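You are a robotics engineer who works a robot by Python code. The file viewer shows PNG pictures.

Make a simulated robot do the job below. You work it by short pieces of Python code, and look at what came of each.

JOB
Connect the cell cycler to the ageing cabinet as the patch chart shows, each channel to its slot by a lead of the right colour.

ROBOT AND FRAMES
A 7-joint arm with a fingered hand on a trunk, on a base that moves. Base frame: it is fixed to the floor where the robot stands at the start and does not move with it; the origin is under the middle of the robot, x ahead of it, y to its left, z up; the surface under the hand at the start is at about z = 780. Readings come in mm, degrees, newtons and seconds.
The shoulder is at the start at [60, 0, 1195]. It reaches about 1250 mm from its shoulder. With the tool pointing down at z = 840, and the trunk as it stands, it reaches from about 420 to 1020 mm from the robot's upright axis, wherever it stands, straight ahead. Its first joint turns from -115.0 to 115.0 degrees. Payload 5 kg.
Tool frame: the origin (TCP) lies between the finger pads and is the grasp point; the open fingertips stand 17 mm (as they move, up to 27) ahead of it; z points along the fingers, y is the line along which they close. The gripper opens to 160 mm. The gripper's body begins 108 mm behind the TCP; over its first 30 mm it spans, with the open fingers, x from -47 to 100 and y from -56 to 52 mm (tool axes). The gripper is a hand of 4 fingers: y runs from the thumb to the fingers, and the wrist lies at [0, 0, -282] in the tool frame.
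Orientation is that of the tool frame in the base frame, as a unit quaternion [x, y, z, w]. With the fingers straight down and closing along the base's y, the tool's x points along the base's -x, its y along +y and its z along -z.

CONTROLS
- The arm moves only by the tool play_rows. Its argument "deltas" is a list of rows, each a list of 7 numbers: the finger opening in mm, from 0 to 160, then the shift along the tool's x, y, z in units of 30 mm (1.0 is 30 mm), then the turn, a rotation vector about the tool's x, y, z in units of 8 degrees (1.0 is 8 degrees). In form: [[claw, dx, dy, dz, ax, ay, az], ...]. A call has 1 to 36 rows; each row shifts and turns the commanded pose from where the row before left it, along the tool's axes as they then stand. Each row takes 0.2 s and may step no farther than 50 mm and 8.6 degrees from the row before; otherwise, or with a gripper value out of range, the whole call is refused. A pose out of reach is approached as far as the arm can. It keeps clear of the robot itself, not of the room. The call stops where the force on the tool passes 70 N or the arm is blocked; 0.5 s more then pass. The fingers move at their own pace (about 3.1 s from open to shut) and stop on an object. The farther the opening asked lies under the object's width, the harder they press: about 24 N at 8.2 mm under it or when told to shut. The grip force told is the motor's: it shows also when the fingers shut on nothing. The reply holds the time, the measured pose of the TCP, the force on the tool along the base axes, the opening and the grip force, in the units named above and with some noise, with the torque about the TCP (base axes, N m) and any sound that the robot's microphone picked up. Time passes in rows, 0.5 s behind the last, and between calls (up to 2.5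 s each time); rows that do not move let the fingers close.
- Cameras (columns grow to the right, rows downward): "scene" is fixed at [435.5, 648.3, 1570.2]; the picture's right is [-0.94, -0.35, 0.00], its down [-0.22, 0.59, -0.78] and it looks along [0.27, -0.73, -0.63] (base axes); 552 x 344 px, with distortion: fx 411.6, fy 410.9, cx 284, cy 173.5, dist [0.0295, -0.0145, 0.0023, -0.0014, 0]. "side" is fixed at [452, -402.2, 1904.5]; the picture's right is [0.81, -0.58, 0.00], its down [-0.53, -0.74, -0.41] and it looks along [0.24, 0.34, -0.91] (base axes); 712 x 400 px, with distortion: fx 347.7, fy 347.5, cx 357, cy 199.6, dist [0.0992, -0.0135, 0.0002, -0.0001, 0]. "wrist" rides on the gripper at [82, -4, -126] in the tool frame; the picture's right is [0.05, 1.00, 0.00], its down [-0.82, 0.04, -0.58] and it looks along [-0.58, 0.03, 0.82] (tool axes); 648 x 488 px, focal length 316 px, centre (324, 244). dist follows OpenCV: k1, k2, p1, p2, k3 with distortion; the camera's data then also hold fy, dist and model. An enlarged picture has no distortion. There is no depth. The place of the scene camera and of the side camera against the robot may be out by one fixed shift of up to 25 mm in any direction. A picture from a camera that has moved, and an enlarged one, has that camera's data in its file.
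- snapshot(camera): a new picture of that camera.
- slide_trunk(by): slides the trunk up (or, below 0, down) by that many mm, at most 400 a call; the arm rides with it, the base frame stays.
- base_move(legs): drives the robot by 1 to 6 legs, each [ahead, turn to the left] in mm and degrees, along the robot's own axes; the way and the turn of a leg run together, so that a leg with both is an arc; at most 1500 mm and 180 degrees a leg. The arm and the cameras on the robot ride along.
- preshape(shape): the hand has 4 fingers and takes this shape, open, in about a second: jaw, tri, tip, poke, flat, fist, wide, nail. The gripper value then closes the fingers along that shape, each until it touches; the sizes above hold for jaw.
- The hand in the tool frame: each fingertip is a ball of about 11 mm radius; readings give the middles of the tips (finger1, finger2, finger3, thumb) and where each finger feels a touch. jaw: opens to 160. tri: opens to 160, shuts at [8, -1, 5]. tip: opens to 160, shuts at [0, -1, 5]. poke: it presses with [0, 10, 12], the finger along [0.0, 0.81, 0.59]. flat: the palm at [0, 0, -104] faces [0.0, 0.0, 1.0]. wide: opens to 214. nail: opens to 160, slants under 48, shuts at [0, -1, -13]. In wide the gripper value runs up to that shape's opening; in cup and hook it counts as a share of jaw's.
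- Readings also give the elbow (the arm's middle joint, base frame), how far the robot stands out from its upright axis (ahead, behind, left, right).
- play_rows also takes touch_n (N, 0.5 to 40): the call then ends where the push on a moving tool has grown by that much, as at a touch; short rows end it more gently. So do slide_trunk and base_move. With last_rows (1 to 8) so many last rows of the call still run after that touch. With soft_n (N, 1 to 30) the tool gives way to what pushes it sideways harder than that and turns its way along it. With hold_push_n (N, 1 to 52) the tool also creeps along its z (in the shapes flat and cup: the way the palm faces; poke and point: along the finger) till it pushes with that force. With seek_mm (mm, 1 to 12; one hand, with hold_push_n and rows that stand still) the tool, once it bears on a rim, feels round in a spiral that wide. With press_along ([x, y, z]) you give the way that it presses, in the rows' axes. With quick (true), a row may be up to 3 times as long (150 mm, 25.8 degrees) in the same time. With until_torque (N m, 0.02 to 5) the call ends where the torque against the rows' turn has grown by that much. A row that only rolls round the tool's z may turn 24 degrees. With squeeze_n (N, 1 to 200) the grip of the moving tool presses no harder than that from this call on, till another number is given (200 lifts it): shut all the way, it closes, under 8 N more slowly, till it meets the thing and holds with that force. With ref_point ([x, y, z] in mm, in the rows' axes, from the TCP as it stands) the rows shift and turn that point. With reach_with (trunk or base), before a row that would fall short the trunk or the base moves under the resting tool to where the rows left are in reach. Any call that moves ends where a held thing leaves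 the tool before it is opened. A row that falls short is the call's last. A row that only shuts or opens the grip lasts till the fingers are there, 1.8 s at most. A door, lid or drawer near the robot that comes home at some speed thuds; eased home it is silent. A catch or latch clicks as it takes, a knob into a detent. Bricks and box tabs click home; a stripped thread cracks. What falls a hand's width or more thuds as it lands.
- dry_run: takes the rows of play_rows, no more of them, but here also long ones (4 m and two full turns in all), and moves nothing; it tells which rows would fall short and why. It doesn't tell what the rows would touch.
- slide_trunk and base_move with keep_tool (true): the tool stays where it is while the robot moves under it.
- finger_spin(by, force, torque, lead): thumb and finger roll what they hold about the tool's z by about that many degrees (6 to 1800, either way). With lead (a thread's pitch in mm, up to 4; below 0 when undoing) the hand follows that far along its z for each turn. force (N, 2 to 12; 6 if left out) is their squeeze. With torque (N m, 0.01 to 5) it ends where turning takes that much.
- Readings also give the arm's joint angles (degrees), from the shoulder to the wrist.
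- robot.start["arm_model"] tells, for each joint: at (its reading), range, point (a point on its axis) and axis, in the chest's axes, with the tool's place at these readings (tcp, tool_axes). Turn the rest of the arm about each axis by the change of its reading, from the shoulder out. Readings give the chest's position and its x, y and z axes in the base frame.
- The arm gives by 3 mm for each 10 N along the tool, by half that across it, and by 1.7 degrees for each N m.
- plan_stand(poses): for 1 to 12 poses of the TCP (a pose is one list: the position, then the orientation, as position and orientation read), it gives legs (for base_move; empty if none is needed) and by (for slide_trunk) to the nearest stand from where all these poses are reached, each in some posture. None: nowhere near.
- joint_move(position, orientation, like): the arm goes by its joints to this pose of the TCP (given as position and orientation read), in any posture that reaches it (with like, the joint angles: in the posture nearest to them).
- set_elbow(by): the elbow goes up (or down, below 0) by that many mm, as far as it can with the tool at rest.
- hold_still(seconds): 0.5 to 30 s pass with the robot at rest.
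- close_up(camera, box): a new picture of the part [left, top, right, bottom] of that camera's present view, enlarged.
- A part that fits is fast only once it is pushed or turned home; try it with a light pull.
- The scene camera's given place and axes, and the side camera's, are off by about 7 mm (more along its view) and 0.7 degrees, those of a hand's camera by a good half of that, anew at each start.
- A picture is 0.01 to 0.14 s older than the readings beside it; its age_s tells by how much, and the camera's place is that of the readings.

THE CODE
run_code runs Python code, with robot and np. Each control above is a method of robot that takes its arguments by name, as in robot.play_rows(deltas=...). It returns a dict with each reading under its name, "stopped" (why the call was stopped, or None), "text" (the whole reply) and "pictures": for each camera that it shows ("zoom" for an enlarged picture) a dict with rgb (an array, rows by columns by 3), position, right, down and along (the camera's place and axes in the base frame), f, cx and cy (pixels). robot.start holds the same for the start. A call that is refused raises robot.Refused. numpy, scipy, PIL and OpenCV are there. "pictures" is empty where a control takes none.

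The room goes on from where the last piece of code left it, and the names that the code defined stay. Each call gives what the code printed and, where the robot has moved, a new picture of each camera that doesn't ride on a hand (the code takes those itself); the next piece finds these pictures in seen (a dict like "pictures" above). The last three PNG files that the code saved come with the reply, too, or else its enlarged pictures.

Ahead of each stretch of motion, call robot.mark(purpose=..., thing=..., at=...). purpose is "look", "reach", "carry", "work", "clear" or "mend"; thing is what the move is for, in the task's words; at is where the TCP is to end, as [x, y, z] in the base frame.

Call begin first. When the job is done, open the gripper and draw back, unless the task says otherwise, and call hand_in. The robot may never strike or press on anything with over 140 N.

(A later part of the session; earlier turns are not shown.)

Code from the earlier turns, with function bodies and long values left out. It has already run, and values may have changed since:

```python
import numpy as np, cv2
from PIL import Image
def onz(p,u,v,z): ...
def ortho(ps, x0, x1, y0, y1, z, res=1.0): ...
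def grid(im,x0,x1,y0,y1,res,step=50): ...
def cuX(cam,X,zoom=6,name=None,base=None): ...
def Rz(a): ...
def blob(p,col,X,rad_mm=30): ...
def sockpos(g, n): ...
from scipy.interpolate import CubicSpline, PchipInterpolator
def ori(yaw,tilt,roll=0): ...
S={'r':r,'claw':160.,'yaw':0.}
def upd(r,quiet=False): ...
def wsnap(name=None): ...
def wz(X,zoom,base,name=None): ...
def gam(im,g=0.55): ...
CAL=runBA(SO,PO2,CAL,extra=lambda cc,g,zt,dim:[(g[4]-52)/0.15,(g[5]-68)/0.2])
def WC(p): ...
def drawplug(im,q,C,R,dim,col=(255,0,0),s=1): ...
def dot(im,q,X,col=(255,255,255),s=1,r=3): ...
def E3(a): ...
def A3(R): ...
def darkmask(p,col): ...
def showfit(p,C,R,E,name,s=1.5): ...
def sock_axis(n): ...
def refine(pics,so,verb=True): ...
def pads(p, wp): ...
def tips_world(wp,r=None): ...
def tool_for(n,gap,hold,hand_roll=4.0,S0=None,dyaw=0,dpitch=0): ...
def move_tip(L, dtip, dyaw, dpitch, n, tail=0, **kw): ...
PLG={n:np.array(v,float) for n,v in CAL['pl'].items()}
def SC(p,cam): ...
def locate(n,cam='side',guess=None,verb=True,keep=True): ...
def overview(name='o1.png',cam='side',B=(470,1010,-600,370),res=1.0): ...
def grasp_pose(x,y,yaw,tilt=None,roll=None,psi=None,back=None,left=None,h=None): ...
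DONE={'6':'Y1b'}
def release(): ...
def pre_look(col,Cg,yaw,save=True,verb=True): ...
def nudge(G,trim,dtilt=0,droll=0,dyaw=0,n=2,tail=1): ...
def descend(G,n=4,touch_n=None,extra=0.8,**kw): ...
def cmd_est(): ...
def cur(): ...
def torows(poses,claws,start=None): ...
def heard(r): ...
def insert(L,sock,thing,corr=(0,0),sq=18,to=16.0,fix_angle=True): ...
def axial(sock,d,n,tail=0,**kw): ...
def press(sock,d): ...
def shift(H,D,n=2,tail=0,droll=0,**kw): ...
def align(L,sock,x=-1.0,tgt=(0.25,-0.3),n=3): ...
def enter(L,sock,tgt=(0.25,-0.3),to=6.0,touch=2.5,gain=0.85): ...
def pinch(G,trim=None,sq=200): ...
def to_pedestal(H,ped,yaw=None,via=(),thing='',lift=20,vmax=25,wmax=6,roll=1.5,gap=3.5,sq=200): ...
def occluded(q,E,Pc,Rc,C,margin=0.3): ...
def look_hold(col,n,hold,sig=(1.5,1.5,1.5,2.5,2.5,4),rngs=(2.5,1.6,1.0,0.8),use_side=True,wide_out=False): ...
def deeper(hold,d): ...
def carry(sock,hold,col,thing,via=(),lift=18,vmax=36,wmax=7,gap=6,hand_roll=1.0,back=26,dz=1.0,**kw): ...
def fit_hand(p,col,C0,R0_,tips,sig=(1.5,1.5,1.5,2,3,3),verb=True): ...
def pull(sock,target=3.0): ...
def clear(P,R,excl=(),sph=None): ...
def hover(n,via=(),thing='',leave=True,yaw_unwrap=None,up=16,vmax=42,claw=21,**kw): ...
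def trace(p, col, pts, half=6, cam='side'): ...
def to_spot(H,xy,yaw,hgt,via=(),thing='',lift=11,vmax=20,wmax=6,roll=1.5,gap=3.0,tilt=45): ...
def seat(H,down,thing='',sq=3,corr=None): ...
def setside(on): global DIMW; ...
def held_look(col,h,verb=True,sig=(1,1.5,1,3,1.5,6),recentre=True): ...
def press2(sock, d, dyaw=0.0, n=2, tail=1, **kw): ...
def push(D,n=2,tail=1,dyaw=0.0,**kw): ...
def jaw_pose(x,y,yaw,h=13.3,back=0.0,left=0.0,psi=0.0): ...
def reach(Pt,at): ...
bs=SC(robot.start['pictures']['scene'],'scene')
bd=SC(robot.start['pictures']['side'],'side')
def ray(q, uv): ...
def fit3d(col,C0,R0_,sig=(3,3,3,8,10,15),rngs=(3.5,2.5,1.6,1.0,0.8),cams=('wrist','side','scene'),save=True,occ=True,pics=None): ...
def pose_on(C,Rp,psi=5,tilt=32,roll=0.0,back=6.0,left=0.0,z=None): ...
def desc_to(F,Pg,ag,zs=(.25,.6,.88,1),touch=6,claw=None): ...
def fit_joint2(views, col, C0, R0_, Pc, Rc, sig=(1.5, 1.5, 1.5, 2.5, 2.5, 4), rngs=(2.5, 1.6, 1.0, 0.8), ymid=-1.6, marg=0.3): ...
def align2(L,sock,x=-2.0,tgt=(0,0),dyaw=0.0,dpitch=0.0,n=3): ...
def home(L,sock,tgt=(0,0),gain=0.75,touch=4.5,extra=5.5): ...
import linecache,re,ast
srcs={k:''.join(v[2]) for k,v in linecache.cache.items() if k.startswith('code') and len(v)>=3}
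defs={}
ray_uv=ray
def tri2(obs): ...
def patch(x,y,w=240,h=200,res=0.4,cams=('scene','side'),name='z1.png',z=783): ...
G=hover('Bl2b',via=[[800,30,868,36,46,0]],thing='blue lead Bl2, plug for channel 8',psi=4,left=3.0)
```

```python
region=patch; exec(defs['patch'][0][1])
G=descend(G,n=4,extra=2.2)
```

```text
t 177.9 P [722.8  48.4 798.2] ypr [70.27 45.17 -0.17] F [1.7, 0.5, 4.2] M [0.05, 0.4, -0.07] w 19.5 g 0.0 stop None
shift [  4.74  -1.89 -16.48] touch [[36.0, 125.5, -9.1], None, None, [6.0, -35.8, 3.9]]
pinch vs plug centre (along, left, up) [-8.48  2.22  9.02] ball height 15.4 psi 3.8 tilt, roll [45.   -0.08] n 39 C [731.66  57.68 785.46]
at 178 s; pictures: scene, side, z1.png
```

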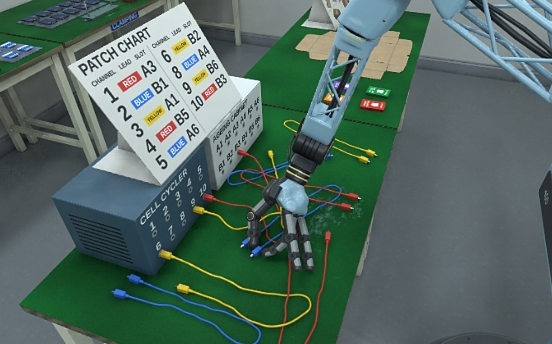

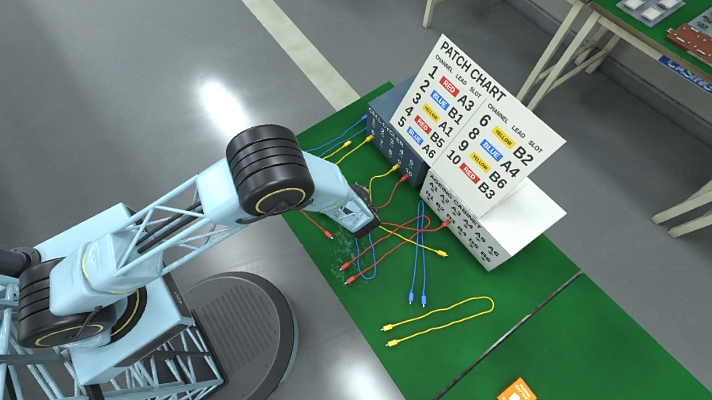

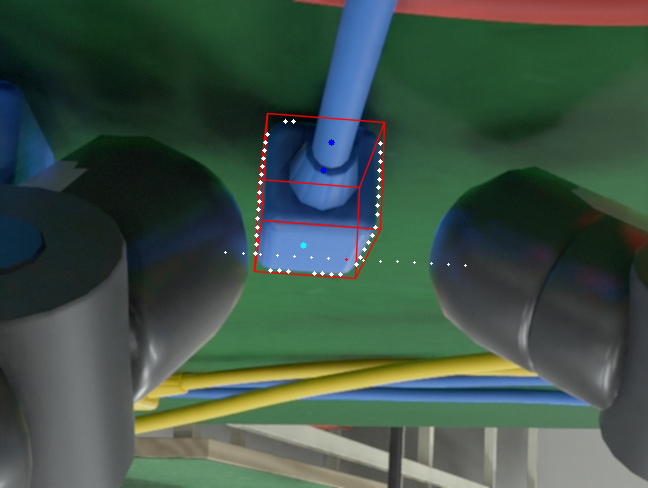

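```python
G=nudge(G,[1.5,1.3,-1.3],n=1,tail=0)
if G['d'][2]+6.35<14.9:
    H=pinch(G)
```

```text
t 178.4 P [724.8  48.2 799.2] ypr [70.17 44.99  0.01] F [1.4, -0.6, 4.8] M [0.04, 0.46, 0.0] w 19.5 g 0.0 stop None
[[29.6, 125.6, -15.1], [-0.6, 21.0, 6.6], [-29.7, 123.5, -12.8], [0.6, -23.0, 4.0]] [[36.7, 125.2, -8.7], None, None, [6.4, -27.3, 18.0]]
pinch vs plug centre (along, left, up) [-7.91  2.12  8.21] ball height 14.6 psi 3.8 tilt, roll [44.97  0.08] n 39 C [731.78  58.67 786.4 ]
t 180.0 P [723.8  47.9 798.9] ypr [70.32 44.79  0.54] F [-1.7, -1.0, 5.9] M [0.07, 0.87, 0.14] w 8.6 g 23.9 stop None
[[29.9, 123.3, -13.1], [-0.1, 13.0, 5.5], [-30.0, 105.9, 0.1], [0.1, -16.2, 3.1]] [[36.5, 122.9, -7.2], [1.0, 5.9, 6.1], None, [0.5, -6.5, 5.3]]
held: pinch vs plug [-7.99 -0.3   7.76] plug ypr [66.44  0.87  0.43] psi 4.0 edge offsets thumb/finger 1.37 1.44 n 18
at 180 s; pictures: scene, side, z1.png
```

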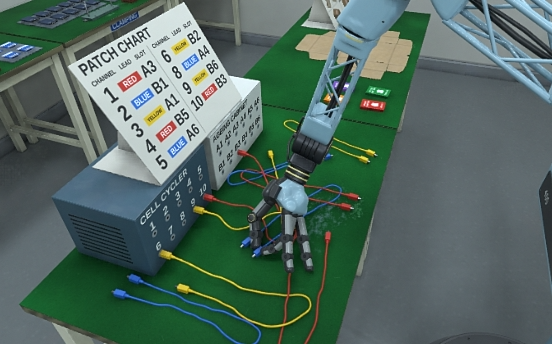

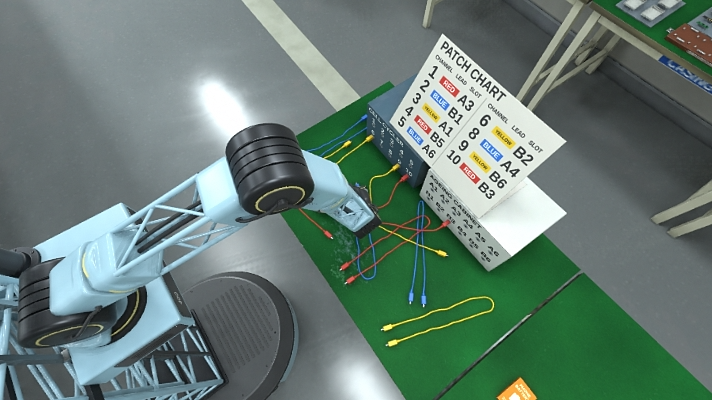

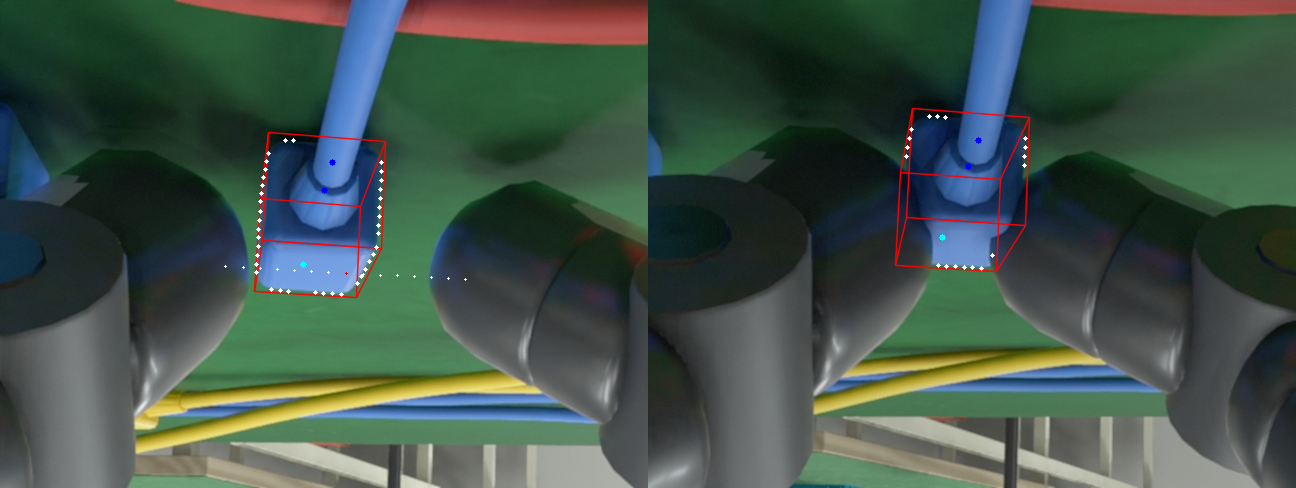

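```python
L=carry('8',H['hold'],'B','blue plug to channel 8',via=[[785,78,856,38,45,1]],lift=20,gap=6)
```

```text
rows 13 target [887.52  61.39 835.  ] [ 4.37 45.79  1.  ]
t 183.0 P [885.2  62.5 832. ] ypr [ 4.77 45.62  0.98] F [-1.2, -0.6, 0.0] M [-0.01, 0.04, 0.13] w 8.3 g 24.5 stop None
[[29.5, 94.9, 4.8], [-0.1, 13.0, 5.5], [-30.6, 96.3, 3.9], [0.1, -16.2, 3.1]] [None, [0.4, 5.4, 5.5], None, [0.9, -6.5, 6.3]]
sockets ['2', '3'] ['2', '3', '4', '5', '7', '8'] edges [12, 18] fit [-2.15 -0.25  0.04  1.27  1.13  2.25]
plug ypr [1.96 1.11 2.99] hand [ 4.65 45.79  0.96] pinch vs plug [-5.95 -0.42  7.62] TIP-SOCKET [-10.46   1.64  -2.21] sd 0.32 0.25
at 184 s; pictures: scene, side, z1.png
```

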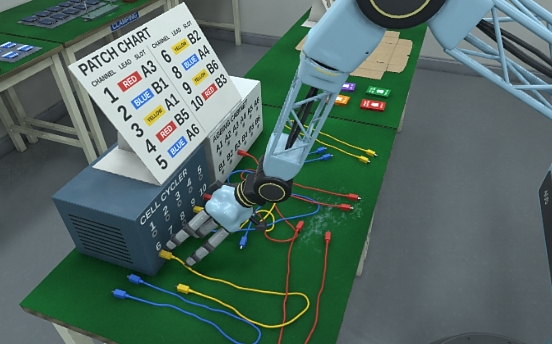

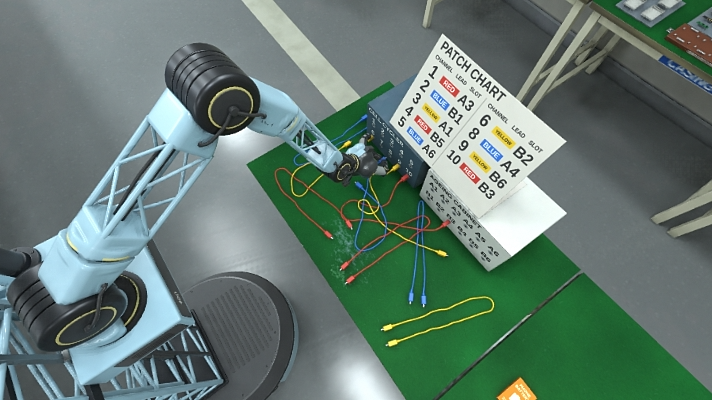

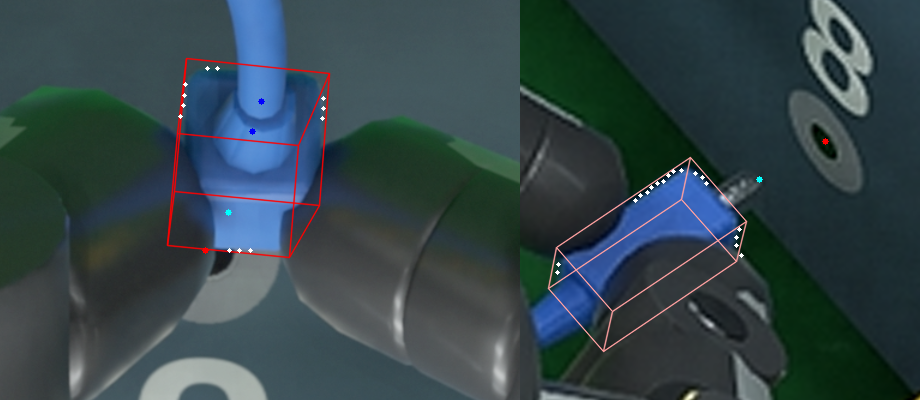

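```python
robot.mark(purpose='work',thing='blue plug into channel 8',at=[float(x) for x in L['Pc']+[20,-1.6,2.2]])
r=align2(L,'8',x=-2.0,dpitch=-1.0,n=3)
L=look_hold('B','8',L['hold'],sig=(1.2,1.2,1.2,1.5,2,3))
```

```text
t 185.7 P [895.4  61.  835. ] ypr [ 4.79 46.59  0.68] F [-3.4, -0.4, -1.2] M [-0.11, 0.06, 0.34] w 7.9 g 24.2 stop None
sockets ['2', '3'] ['2', '3', '4', '5', '7'] edges [15, 17] fit [-0.47  0.11 -0.73  0.08  0.08  0.24]
plug ypr [2.2  0.3  3.01] hand [ 4.81 46.68  0.7 ] pinch vs plug [-5.5  -0.49  8.34] TIP-SOCKET [-0.27 -0.56  1.24] sd 0.25 0.21
at 186 s; pictures: scene, side, z1.png
```

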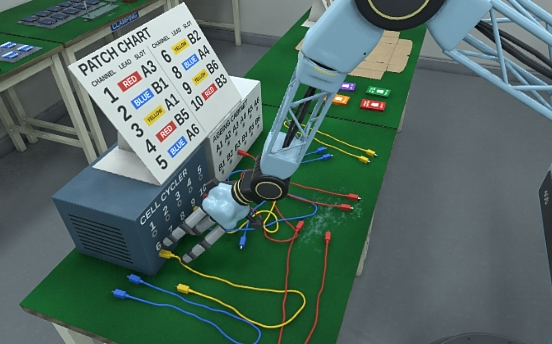

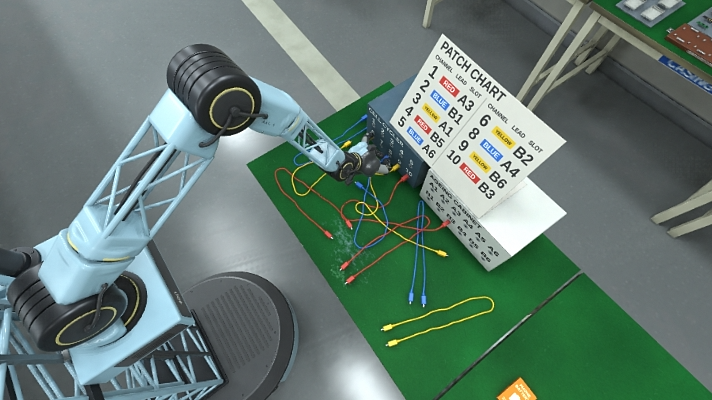

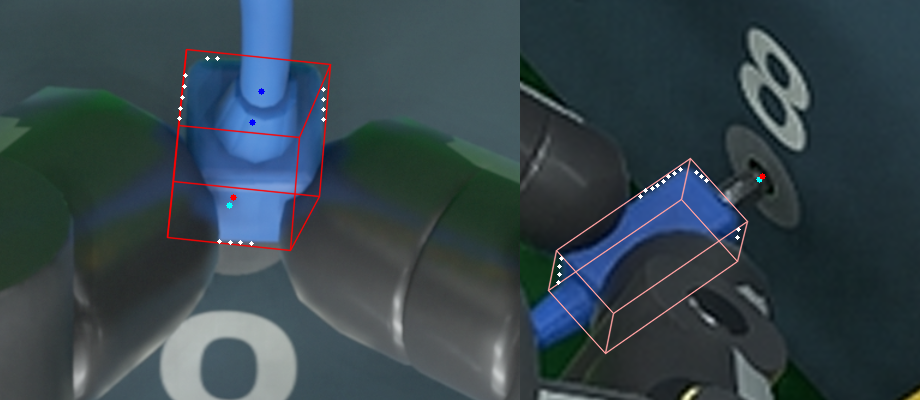

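```python
print(S['r'].get('touch'),S['r']['fingertips'])
p1=cuX('scene',[880,150,815],6,base=bs); Image.fromarray(cv2.resize(p1['rgb'],None,fx=1.8,fy=1.8,interpolation=cv2.INTER_CUBIC)).save('z1.png')
p2=cuX('side',[880,150,815],6,base=bd); Image.fromarray(cv2.resize(p2['rgb'],None,fx=1.4,fy=1.4,interpolation=cv2.INTER_CUBIC)).save('z2.png')
wp=wsnap(); Image.fromarray(gam(wz([880,150,815],2.5,wp)['rgb'],.8)).save('z3.png')
```

```text
[None, [1.8, 6.0, 7.2], None, [3.0, -6.6, 5.9]] [[30.6, 94.8, 3.7], [-0.1, 13.0, 5.5], [-29.8, 93.4, 3.7], [-0.2, -15.7, 3.0]]
at 186 s; pictures: z1.png, z2.png, z3.png
```

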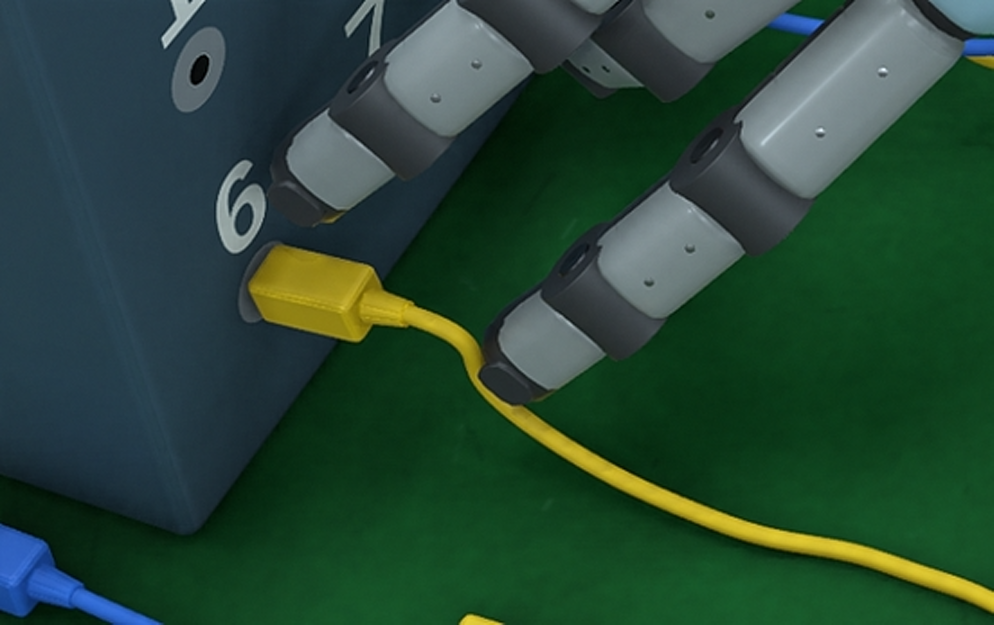

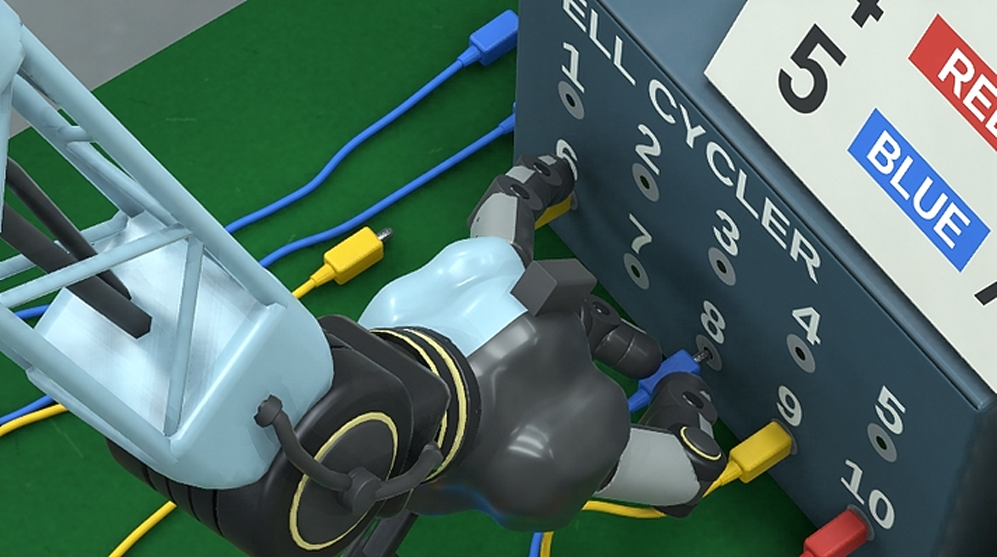

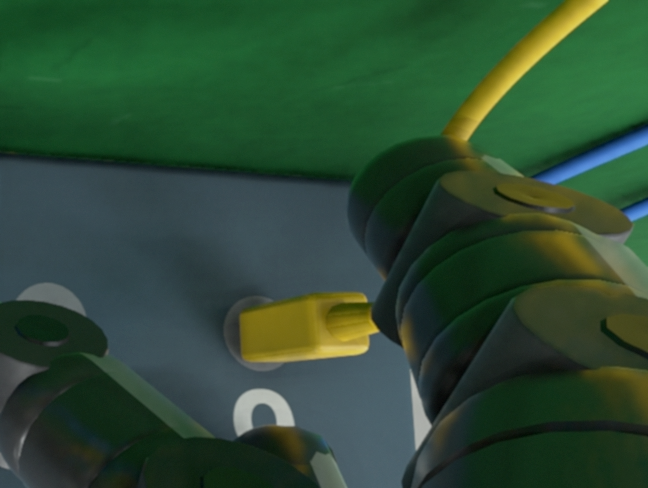

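```python
L=look_hold('B','8',L['hold'],sig=(1.2,1.2,1.2,1.5,2,3))
def enter2(L,sock,tgt=(0,0),to=4.0,touch=5,gain=0.75,x0=-0.8):
    S0=sockpos(CAL['g'],sock); Ax=Rz(sock_axis(sock)); Pc,Rc,tip=L['Pc'],L['Rc'],L['tip']
    e=Ax.T@(tip-S0); de=(np.array(tgt)-e[1:])*gain
    xs=[min(x0,e[0]+1.0),x0+0.4]+list(np.linspace(x0+0.4,to,int(np.ceil((to-x0-0.4)/1.2))+1)[1:])
    ps=[(Pc+Ax@np.array([x-e[0],*de]),Rc) for x in xs]
    r=upd(robot.play_rows(deltas=torows(ps,[0]*len(ps),(Pc,Rc)),touch_n=touch)); print(heard(r),r.get('touch')); return r
r=enter2(L,'8',touch=6.5,gain=0.8)
L2=look_hold('B','8',L['hold'],sig=(1.2,1.2,1.2,1.5,2,3))
```

```text
sockets ['2', '3'] ['2', '3', '4', '5', '7'] edges [15, 16] fit [-0.08 -0.05 -0.21  0.18 -0.21 -0.37]
plug ypr [2.32 0.04 2.67] hand [ 4.77 46.71  0.73] pinch vs plug [-5.39 -0.48  8.57] TIP-SOCKET [-0.19 -0.49  1.25] sd 0.26 0.22
t 187.9 P [898.4  60.8 833.2] ypr [ 4.73 46.6   0.83] F [-0.4, -0.1, 0.4] M [0.04, -0.03, 0.02] w 0.0 g 0.1 stop stopped in row 6: the held thing left the tool; the commanded pose is now the measured one
[] None
sockets ['2', '3'] ['2', '3', '4', '5', '7', '8'] edges [0, 0] fit [ 0.   -0.07 -0.    0.01 -0.    0.06]
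plug ypr [2.24 0.15 2.86] hand [ 4.67 46.61  0.86] pinch vs plug [-5.39 -0.41  8.57] TIP-SOCKET [ 2.28 -0.62 -1.11] sd 0.88 1.45
at 188 s; pictures: scene, side, z1.png
```

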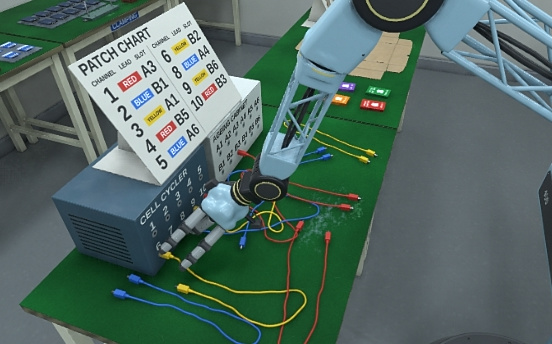

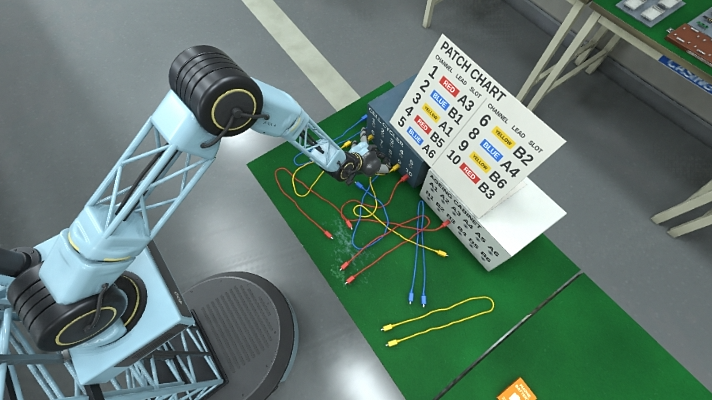

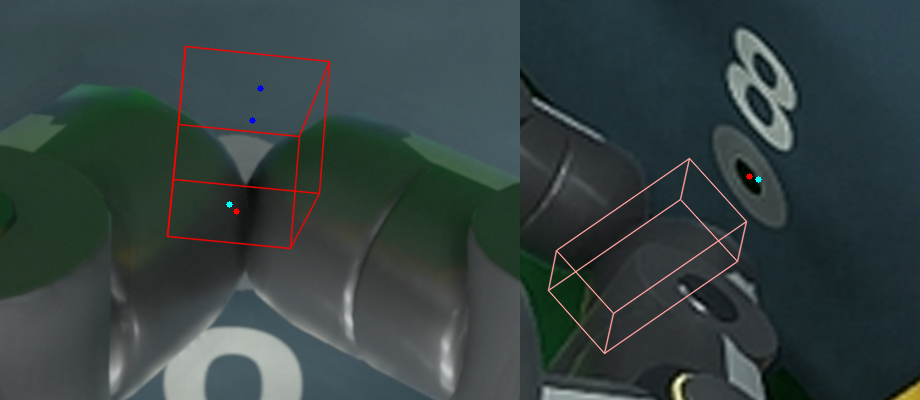

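```python
wp=wsnap('z1.png')
p1=cuX('scene',[860,90,790],5,base=bs); Image.fromarray(cv2.resize(p1['rgb'],None,fx=1.8,fy=1.8,interpolation=cv2.INTER_CUBIC)).save('z2.png')
p2=cuX('side',[820,20,790],5,base=bd); Image.fromarray(cv2.resize(p2['rgb'],None,fx=1.4,fy=1.4,interpolation=cv2.INTER_CUBIC)).save('z3.png')
print(S['r']['text'])
```

```text
clock: 187.9
position: [898.4, 60.8, 833.2]
orientation: [-0.035, 0.918, 0.023, 0.395]
ft_force: [-0.4, -0.1, 0.4]
ft_torque: [0.04, -0.03, 0.02]
grip_width: 0.0
grasp_force: 0.1
shape: tip
fingertips: [[30.2, 122.8, -14.4], [-0.4, 9.1, 6.6], [-30.6, 122.9, -13.0], [-0.7, -12.5, 3.3]]
joint angles: [-8.7, 55.6, -6.5, 104.3, -8.9, -26.8, -77.3]
elbow: [494.3, 61.4, 1441.2]
joints allow a turn about the tool's z of: [280.0, -190.0]
trunk travel left (down, up): [-551.0, 439.0]
robot x, y, heading: [3.1, -1.0, -0.1]
stands out: [924.0, 310.0, 350.0, 350.0]
chest position: [0.3, -0.1, 1195.7]
chest axes: [[1.0, 0.0, -0.0001], [0.0, 1.0, -0.0001], [0.0001, 0.0001, 1.0]]
stopped in row 6: the held thing left the tool; the commanded pose is now the measured one
at 188 s; pictures: z1.png, z2.png, z3.png
```

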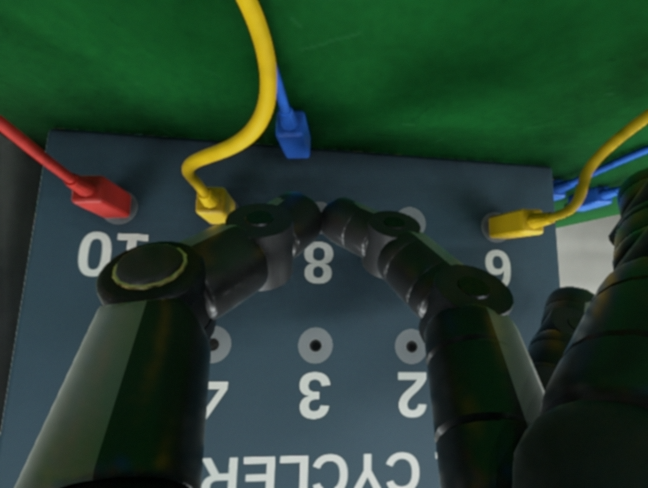

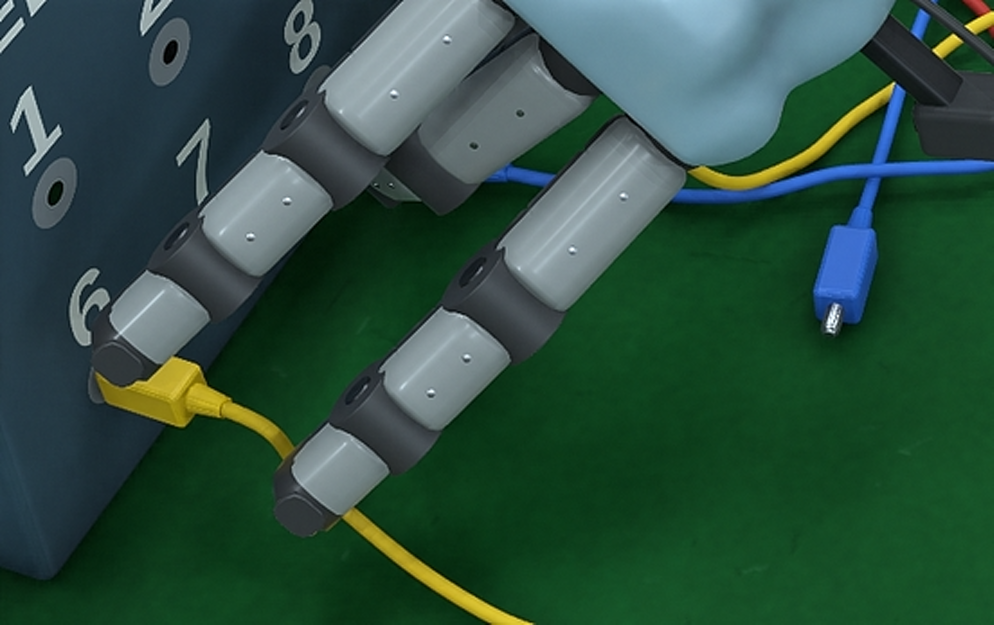

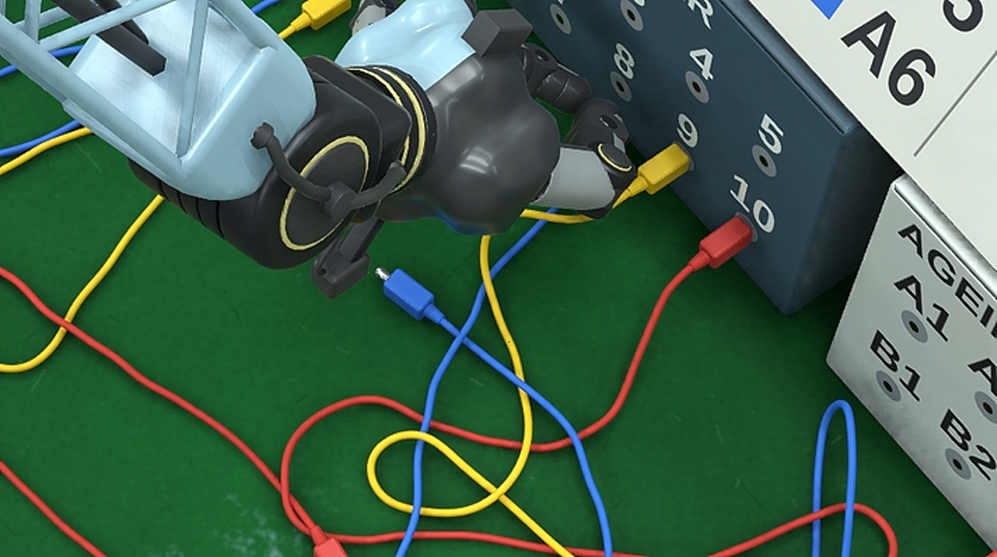

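```python
wp=wsnap(); qw=WC(wp); X=onz(qw,294,137,786.5); print(X)
G=pre_look('B',[X[0],X[1],786.5],10); G=pre_look('B',G['C'],A3(G['Rp'])[0]); print(A3(G['Rp']))
PLG['Bl2b']=np.array([*G['C'][:2],A3(G['Rp'])[0]])
locate('Bl2a',guess=(762,40,100)); locate('Bl2a',cam='scene',keep=False); locate('Y1a'); locate('R1a')
Pq,aq=grasp_pose(*PLG['Bl2b'],psi=4); print(Pq,aq,clear(Pq,ori(*aq),['Bl2b']))
print('finger1',Pq+ori(*aq)@[30,124,-14])
region(800,110,w=260,h=220,name='z2.png')
```

```text
[905.88  45.8  786.5 ]
pinch vs plug centre (along, left, up) [-0.84 14.45 42.85] ball height 49.2 psi -6.1 tilt, roll [46.55  0.83] n 46 C [906.28  45.85 785.66]
pinch vs plug centre (along, left, up) [-1.21 14.52 43.  ] ball height 49.4 psi -6.2 tilt, roll [46.55  0.83] n 46 C [906.7   45.86 785.5 ]
[10.93 -0.18 -0.17]
Bl2a side [776.34  41.64 102.66] moved [11.74  2.74 33.16] n 56 res 0.17
Bl2a scene [776.27  41.66 103.41] moved [-0.07  0.02  0.74] n 53 res 0.13
Y1a side [843.59 212.57   2.68] moved [ 0.51 -0.32  1.03] n 58 res 0.26
R1a side [659.17 -59.88 -95.11] moved [ 1.53 -0.87  1.77] n 53 res 0.14
[895.85  47.12 799.36] [14.93 45.   -0.7 ] [(-12.4, '9', 1), (-6.6, '9', 1), (5.2, '6', 7)]
finger1 [833.87 158.77 786.53]
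at 188 s; pictures: z1.png, z2.png
```

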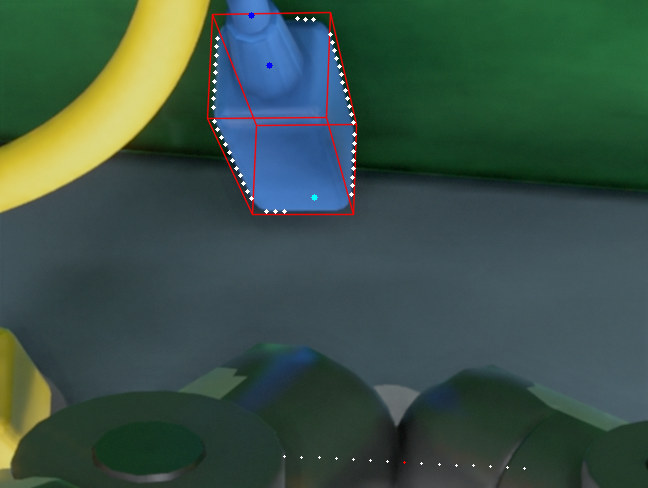

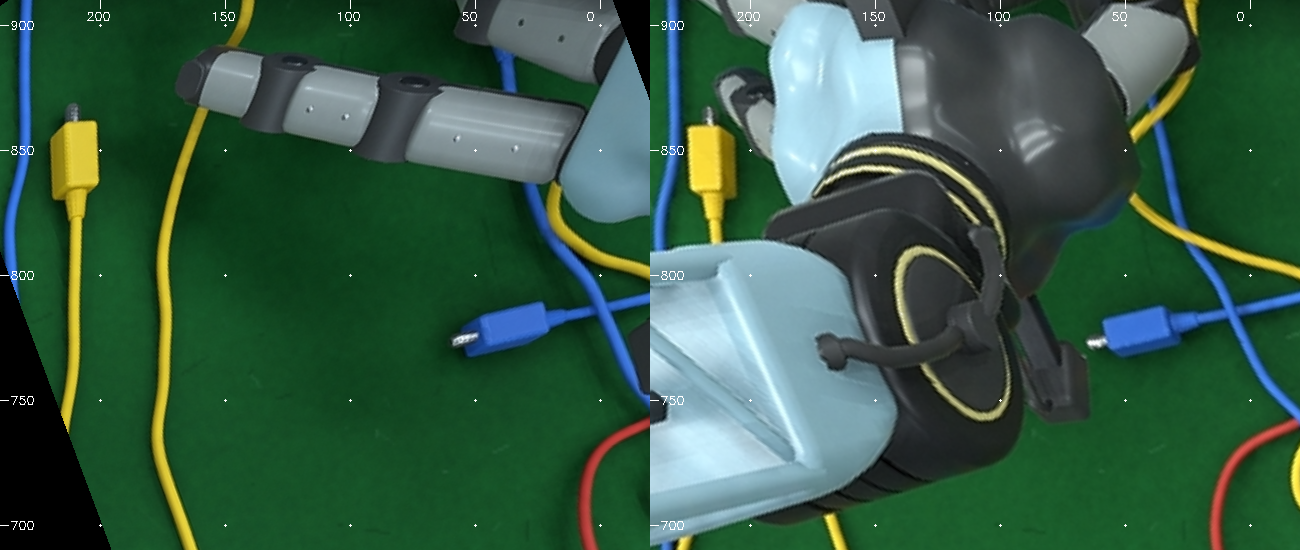

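```python
PLG['Bl2b']=np.array([904.8,45.5,11.0])
Rt=ori(0.5,45,3.0); TH=np.array([0,-92.0,4.5])
ball=np.array([899.5,45.5-1.0-6.75-13-1.5,781+14.8]); Pt=ball-Rt@TH; print(Pt)
robot.mark(purpose='mend',thing='fallen blue plug: slide it clear of channel 9',at=[float(x) for x in Pt+[-6,42,0]])
P,R,a=cur()
K=np.array([[*P,*a],[893,85,852,3,46,2],[892,118,854,1,45,3],[*(Pt+[-4,6,30]),0.5,45,3]]); sp=PchipInterpolator([0,0.3,0.7,1],K)
Q=sp(np.linspace(0,1,15)[1:]); ps=[(q[:3],ori(*q[3:])) for q in Q]
rows=torows(ps,[160]*len(ps),(P,R)); print(robot.dry_run(deltas=rows)['text'][:30])
r=upd(robot.play_rows(deltas=rows,touch_n=None)); S['claw']=160; print(r['fingertips'],r.get('touch'))
wp=wsnap('z1.png'); p2=cuX('side',[880,40,800],6,base=bd); Image.fromarray(cv2.resize(p2['rgb'],None,fx=1.4,fy=1.4,interpolation=cv2.INTER_CUBIC)).save('z2.png')
p1=cuX('scene',[880,60,800],6,base=bs); Image.fromarray(cv2.resize(p1['rgb'],None,fx=1.6,fy=1.6,interpolation=cv2.INTER_CUBIC)).save('z3.png')
```

```text
[895.52 114.93 803.79]
every row is in reach
fingerti
t 191.2 P [891.6 121.2 834.6] ypr [ 0.47 45.19  2.91] F [-0.2, 0.7, 0.2] M [-0.02, 0.02, 0.01] w 159.9 g 0.0 stop None
[[30.3, 124.2, -14.7], [0.3, 90.9, 6.7], [-30.3, 124.5, -14.3], [0.3, -93.1, 3.3]] None
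at 191 s; pictures: scene, side, z1.png, z2.png, z3.png
```

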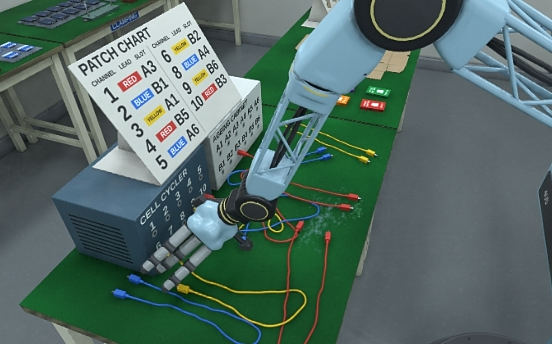

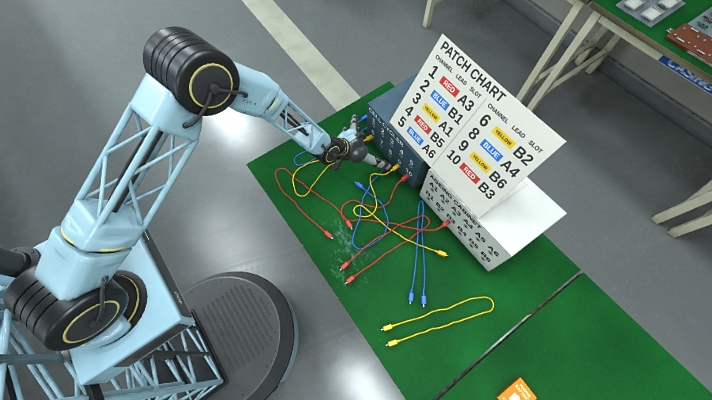

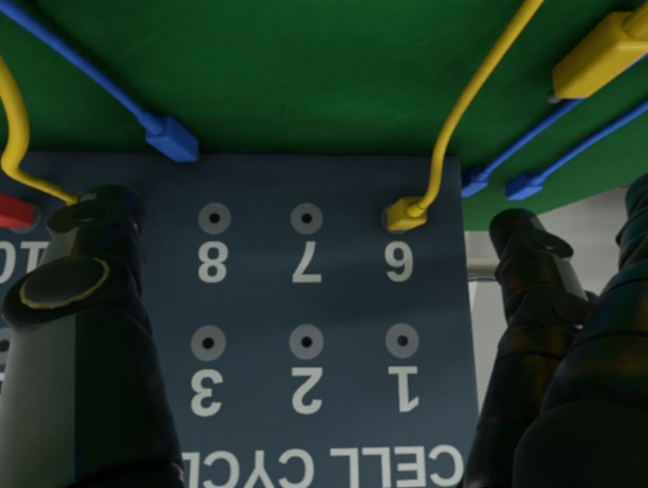

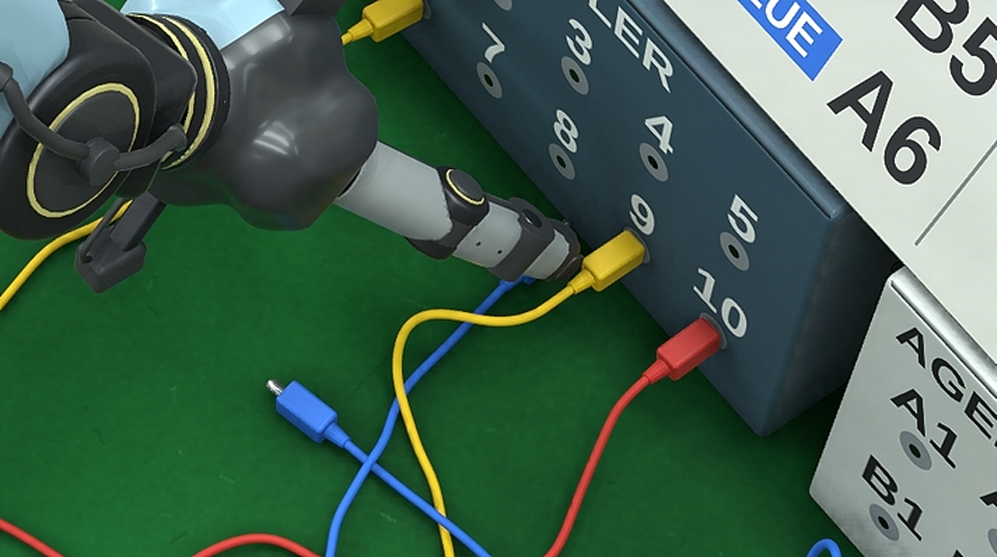

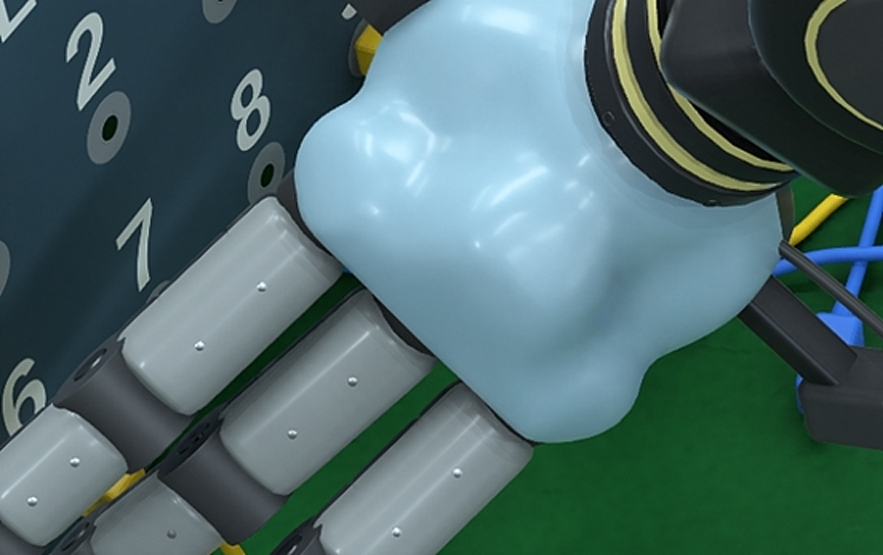

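```python
P,R,a=cur(); Pt=np.array([899.0,24.0,795.8])-Rt@[0,-93,3.5]
pts=[P+[0,0,-7],P+[1,-0.5,-16],[Pt[0]-1,Pt[1]+2,Pt[2]+6],Pt+[0,0,1],Pt+[0,3,0]]+[Pt+[-7*k,3+41*k,0] for k in (.12,.27,.43,.6,.76,.9,1)]
ps=[(np.array(p,float),Rt) for p in pts]
r=upd(robot.play_rows(deltas=torows(ps,[160]*len(ps),(P,R)),touch_n=7)); print(r['fingertips'],r.get('touch'))
wp=wsnap('z1.png'); p2=cuX('side',[860,60,790],6,base=bd); Image.fromarray(cv2.resize(p2['rgb'],None,fx=1.4,fy=1.4,interpolation=cv2.INTER_CUBIC)).save('z2.png')
```

```text
t 194.9 P [889.  160.2 802.5] ypr [ 0.5  44.83  3.02] F [0.1, 0.4, -0.1] M [-0.01, 0.0, 0.0] w 160.0 g 0.1 stop None
[[30.3, 124.2, -14.7], [0.3, 90.9, 6.7], [-30.3, 124.5, -14.3], [0.6, -92.6, 4.1]] None
at 195 s; pictures: scene, side, z1.png, z2.png
```

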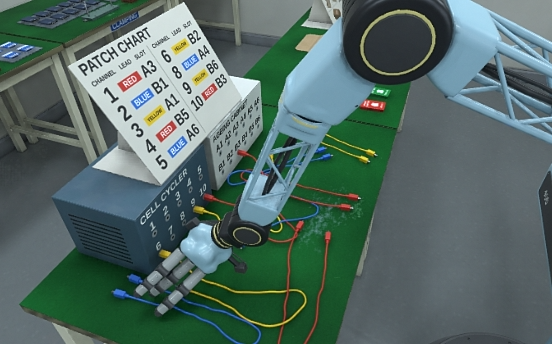

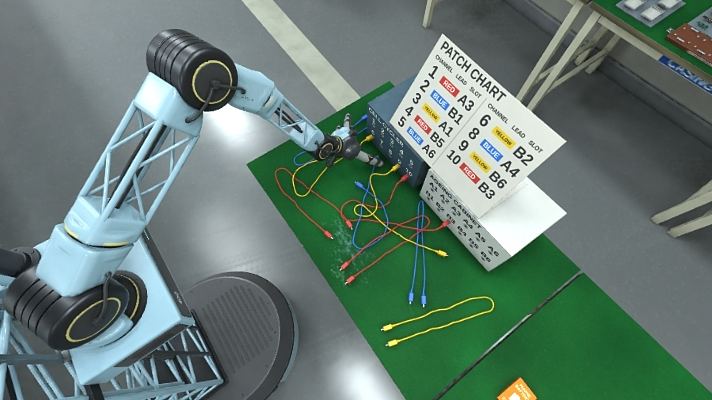

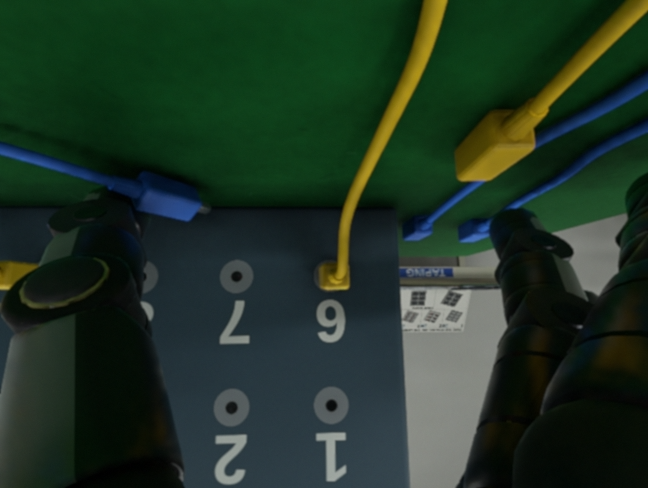

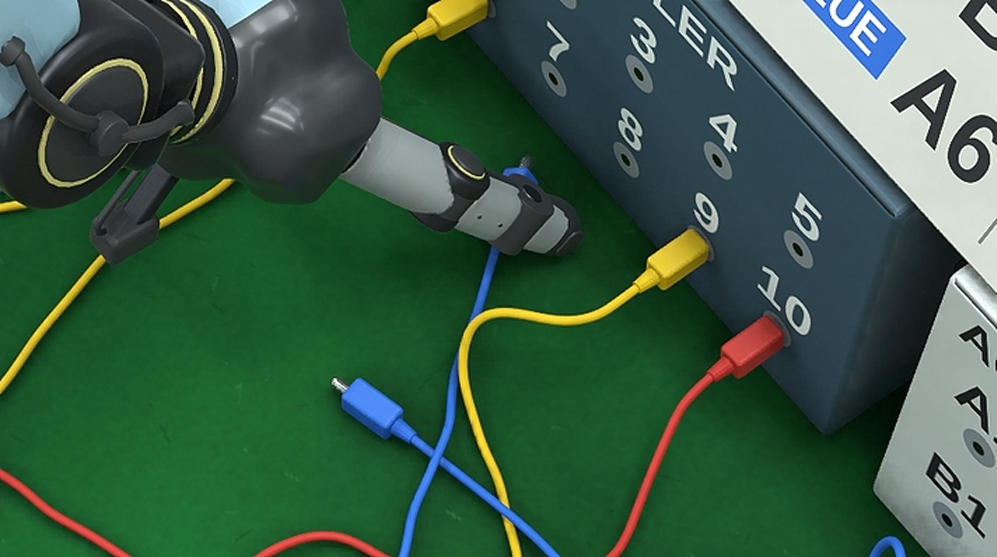

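```python
wp=wsnap(); X=onz(WC(wp),168,197,786.5); print(X)
G=pre_look('B',[X[0],X[1],786.5],42,verb=False); G=pre_look('B',G['C'],A3(G['Rp'])[0]); print(A3(G['Rp']))
PLG['Bl2b']=np.array([*G['C'][:2],A3(G['Rp'])[0]])
Pg,ag=grasp_pose(*PLG['Bl2b'],psi=4,back=5.5); print(Pg,ag,clear(Pg,ori(*ag),['Bl2b']))
```

```text
[897.78  86.61 786.5 ]
pinch vs plug centre (along, left, up) [41.8  59.97 12.55] ball height 18.9 psi -35.7 tilt, roll [44.84  3.09] n 30 C [895.37  86.03 786.24]
[36.26 -0.46 -0.  ]
[886.07  83.29 799.36] [40.26 45.   -0.7 ] [(-7.6, '9', 2), (-4.8, '9', 2), (9.8, 'cycler', 2)]
at 195 s; pictures: z1.png
```

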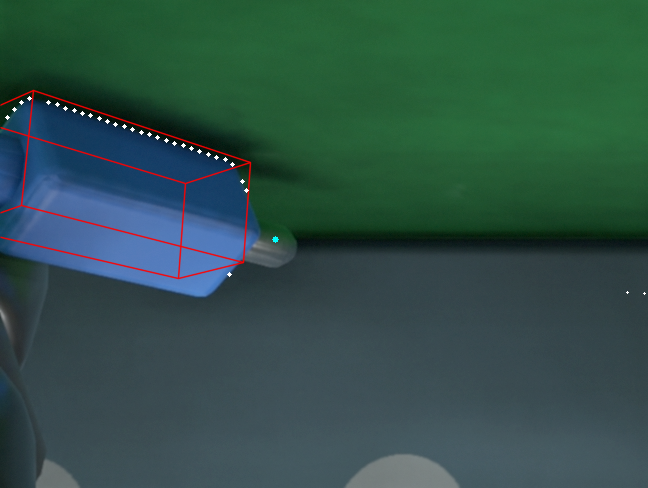

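```python
for (x,y,yw) in ((891,87,40),(891,95,30),(891,100,20),(888,110,40),(885,115,35),(880,110,45)):
    out=[]
    for tl in (45,38,32):
        Pq,aq=grasp_pose(x,y,yw,psi=4,back=5.5,tilt=tl); c=clear(Pq,ori(*aq),['Bl2b'])[0]; out.append((tl,c))
    Pq,aq=grasp_pose(x,y,yw,psi=4,back=5.5); print(x,y,yw,out,'f1',(Pq+ori(*aq)@[30,124,-14])[:2])
```

```text
891 87 40 [(45, (-7.8, '9', 2)), (38, (-2.9, '9', 2)), (32, (0.8, '9', 2))] f1 [773.49 151.14]
891 95 30 [(45, (-3.4, '9', 2)), (38, (0.8, '9', 2)), (32, (2.6, '9', 2))] f1 [786.41 178.58]
891 100 20 [(45, (7.0, '9', 2)), (38, (7.8, '9', 2)), (32, (9.5, '9', 2))] f1 [802.51 200.47]
888 110 40 [(45, (-1.1, '9', 2)), (38, (4.6, '9', 2)), (32, (4.0, 'cycler', 2))] f1 [770.49 174.14]
885 115 35 [(45, (6.7, '9', 2)), (38, (9.8, '9', 2)), (32, (13.3, 'cycler', 2))] f1 [773.52 189.14]
880 110 45 [(45, (-0.0, '9', 2)), (38, (5.7, '9', 2)), (32, (5.7, 'cycler', 2))] f1 [757.34 163.66]
at 195 s; pictures: none, as the robot has not moved
```

```python
P,R,a=cur()
ps=[(P+[-0.5,5,0],R),(P+[-1,11,0],R),(P+[-1.5,16,0],R),(P+[-1.5,15,10],R)]; cl=[160]*4
K=np.array([[*(P+[-1.5,15,10]),*a],[880,160,846,4,44,2],[872,118,850,18,42,0.5],[872,92,824,30,40,-0.7]]); sp=PchipInterpolator([0,0.25,0.62,1],K)
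Q=sp(np.linspace(0,1,16)[1:]); ps+=[(q[:3],ori(*q[3:])) for q in Q]; cl+=[21]*15
rows=torows(ps,cl,(P,R)); print(robot.dry_run(deltas=rows)['text'][:30])
r=upd(robot.play_rows(deltas=rows)); S['claw']=21; print(r['fingertips'],r.get('touch'))
wp=wsnap('z2.png'); c=blob(WC(wp),'B',[890,98,786],20); print(c)
X=onz(WC(wp),c[0],c[1],787.0); print(X)
G=pre_look('B',[X[0],X[1],786.5],28,verb=False); G=pre_look('B',G['C'],A3(G['Rp'])[0]); print(A3(G['Rp']))
```

```text
every row is in reach
fingerti
t 199.7 P [871.7  90.9 824. ] ypr [29.87 39.79 -0.59] F [-0.6, 0.9, -0.4] M [-0.02, -0.05, 0.02] w 21.1 g 0.1 stop None
[[30.3, 124.9, -15.8], [0.2, 21.0, 5.9], [-29.6, 125.5, -14.6], [-0.6, -22.7, 4.5]] None
[318.22 164.03]
[879.99  93.02 787.  ]
pinch vs plug centre (along, left, up) [-8.64  3.37 32.78] ball height 39.1 psi -8.5 tilt, roll [39.85 -0.52] n 45 C [883.49  95.75 786.18]
[38.33 -0.15 -0.21]
at 200 s; pictures: scene, side, z2.png, z1.png
```

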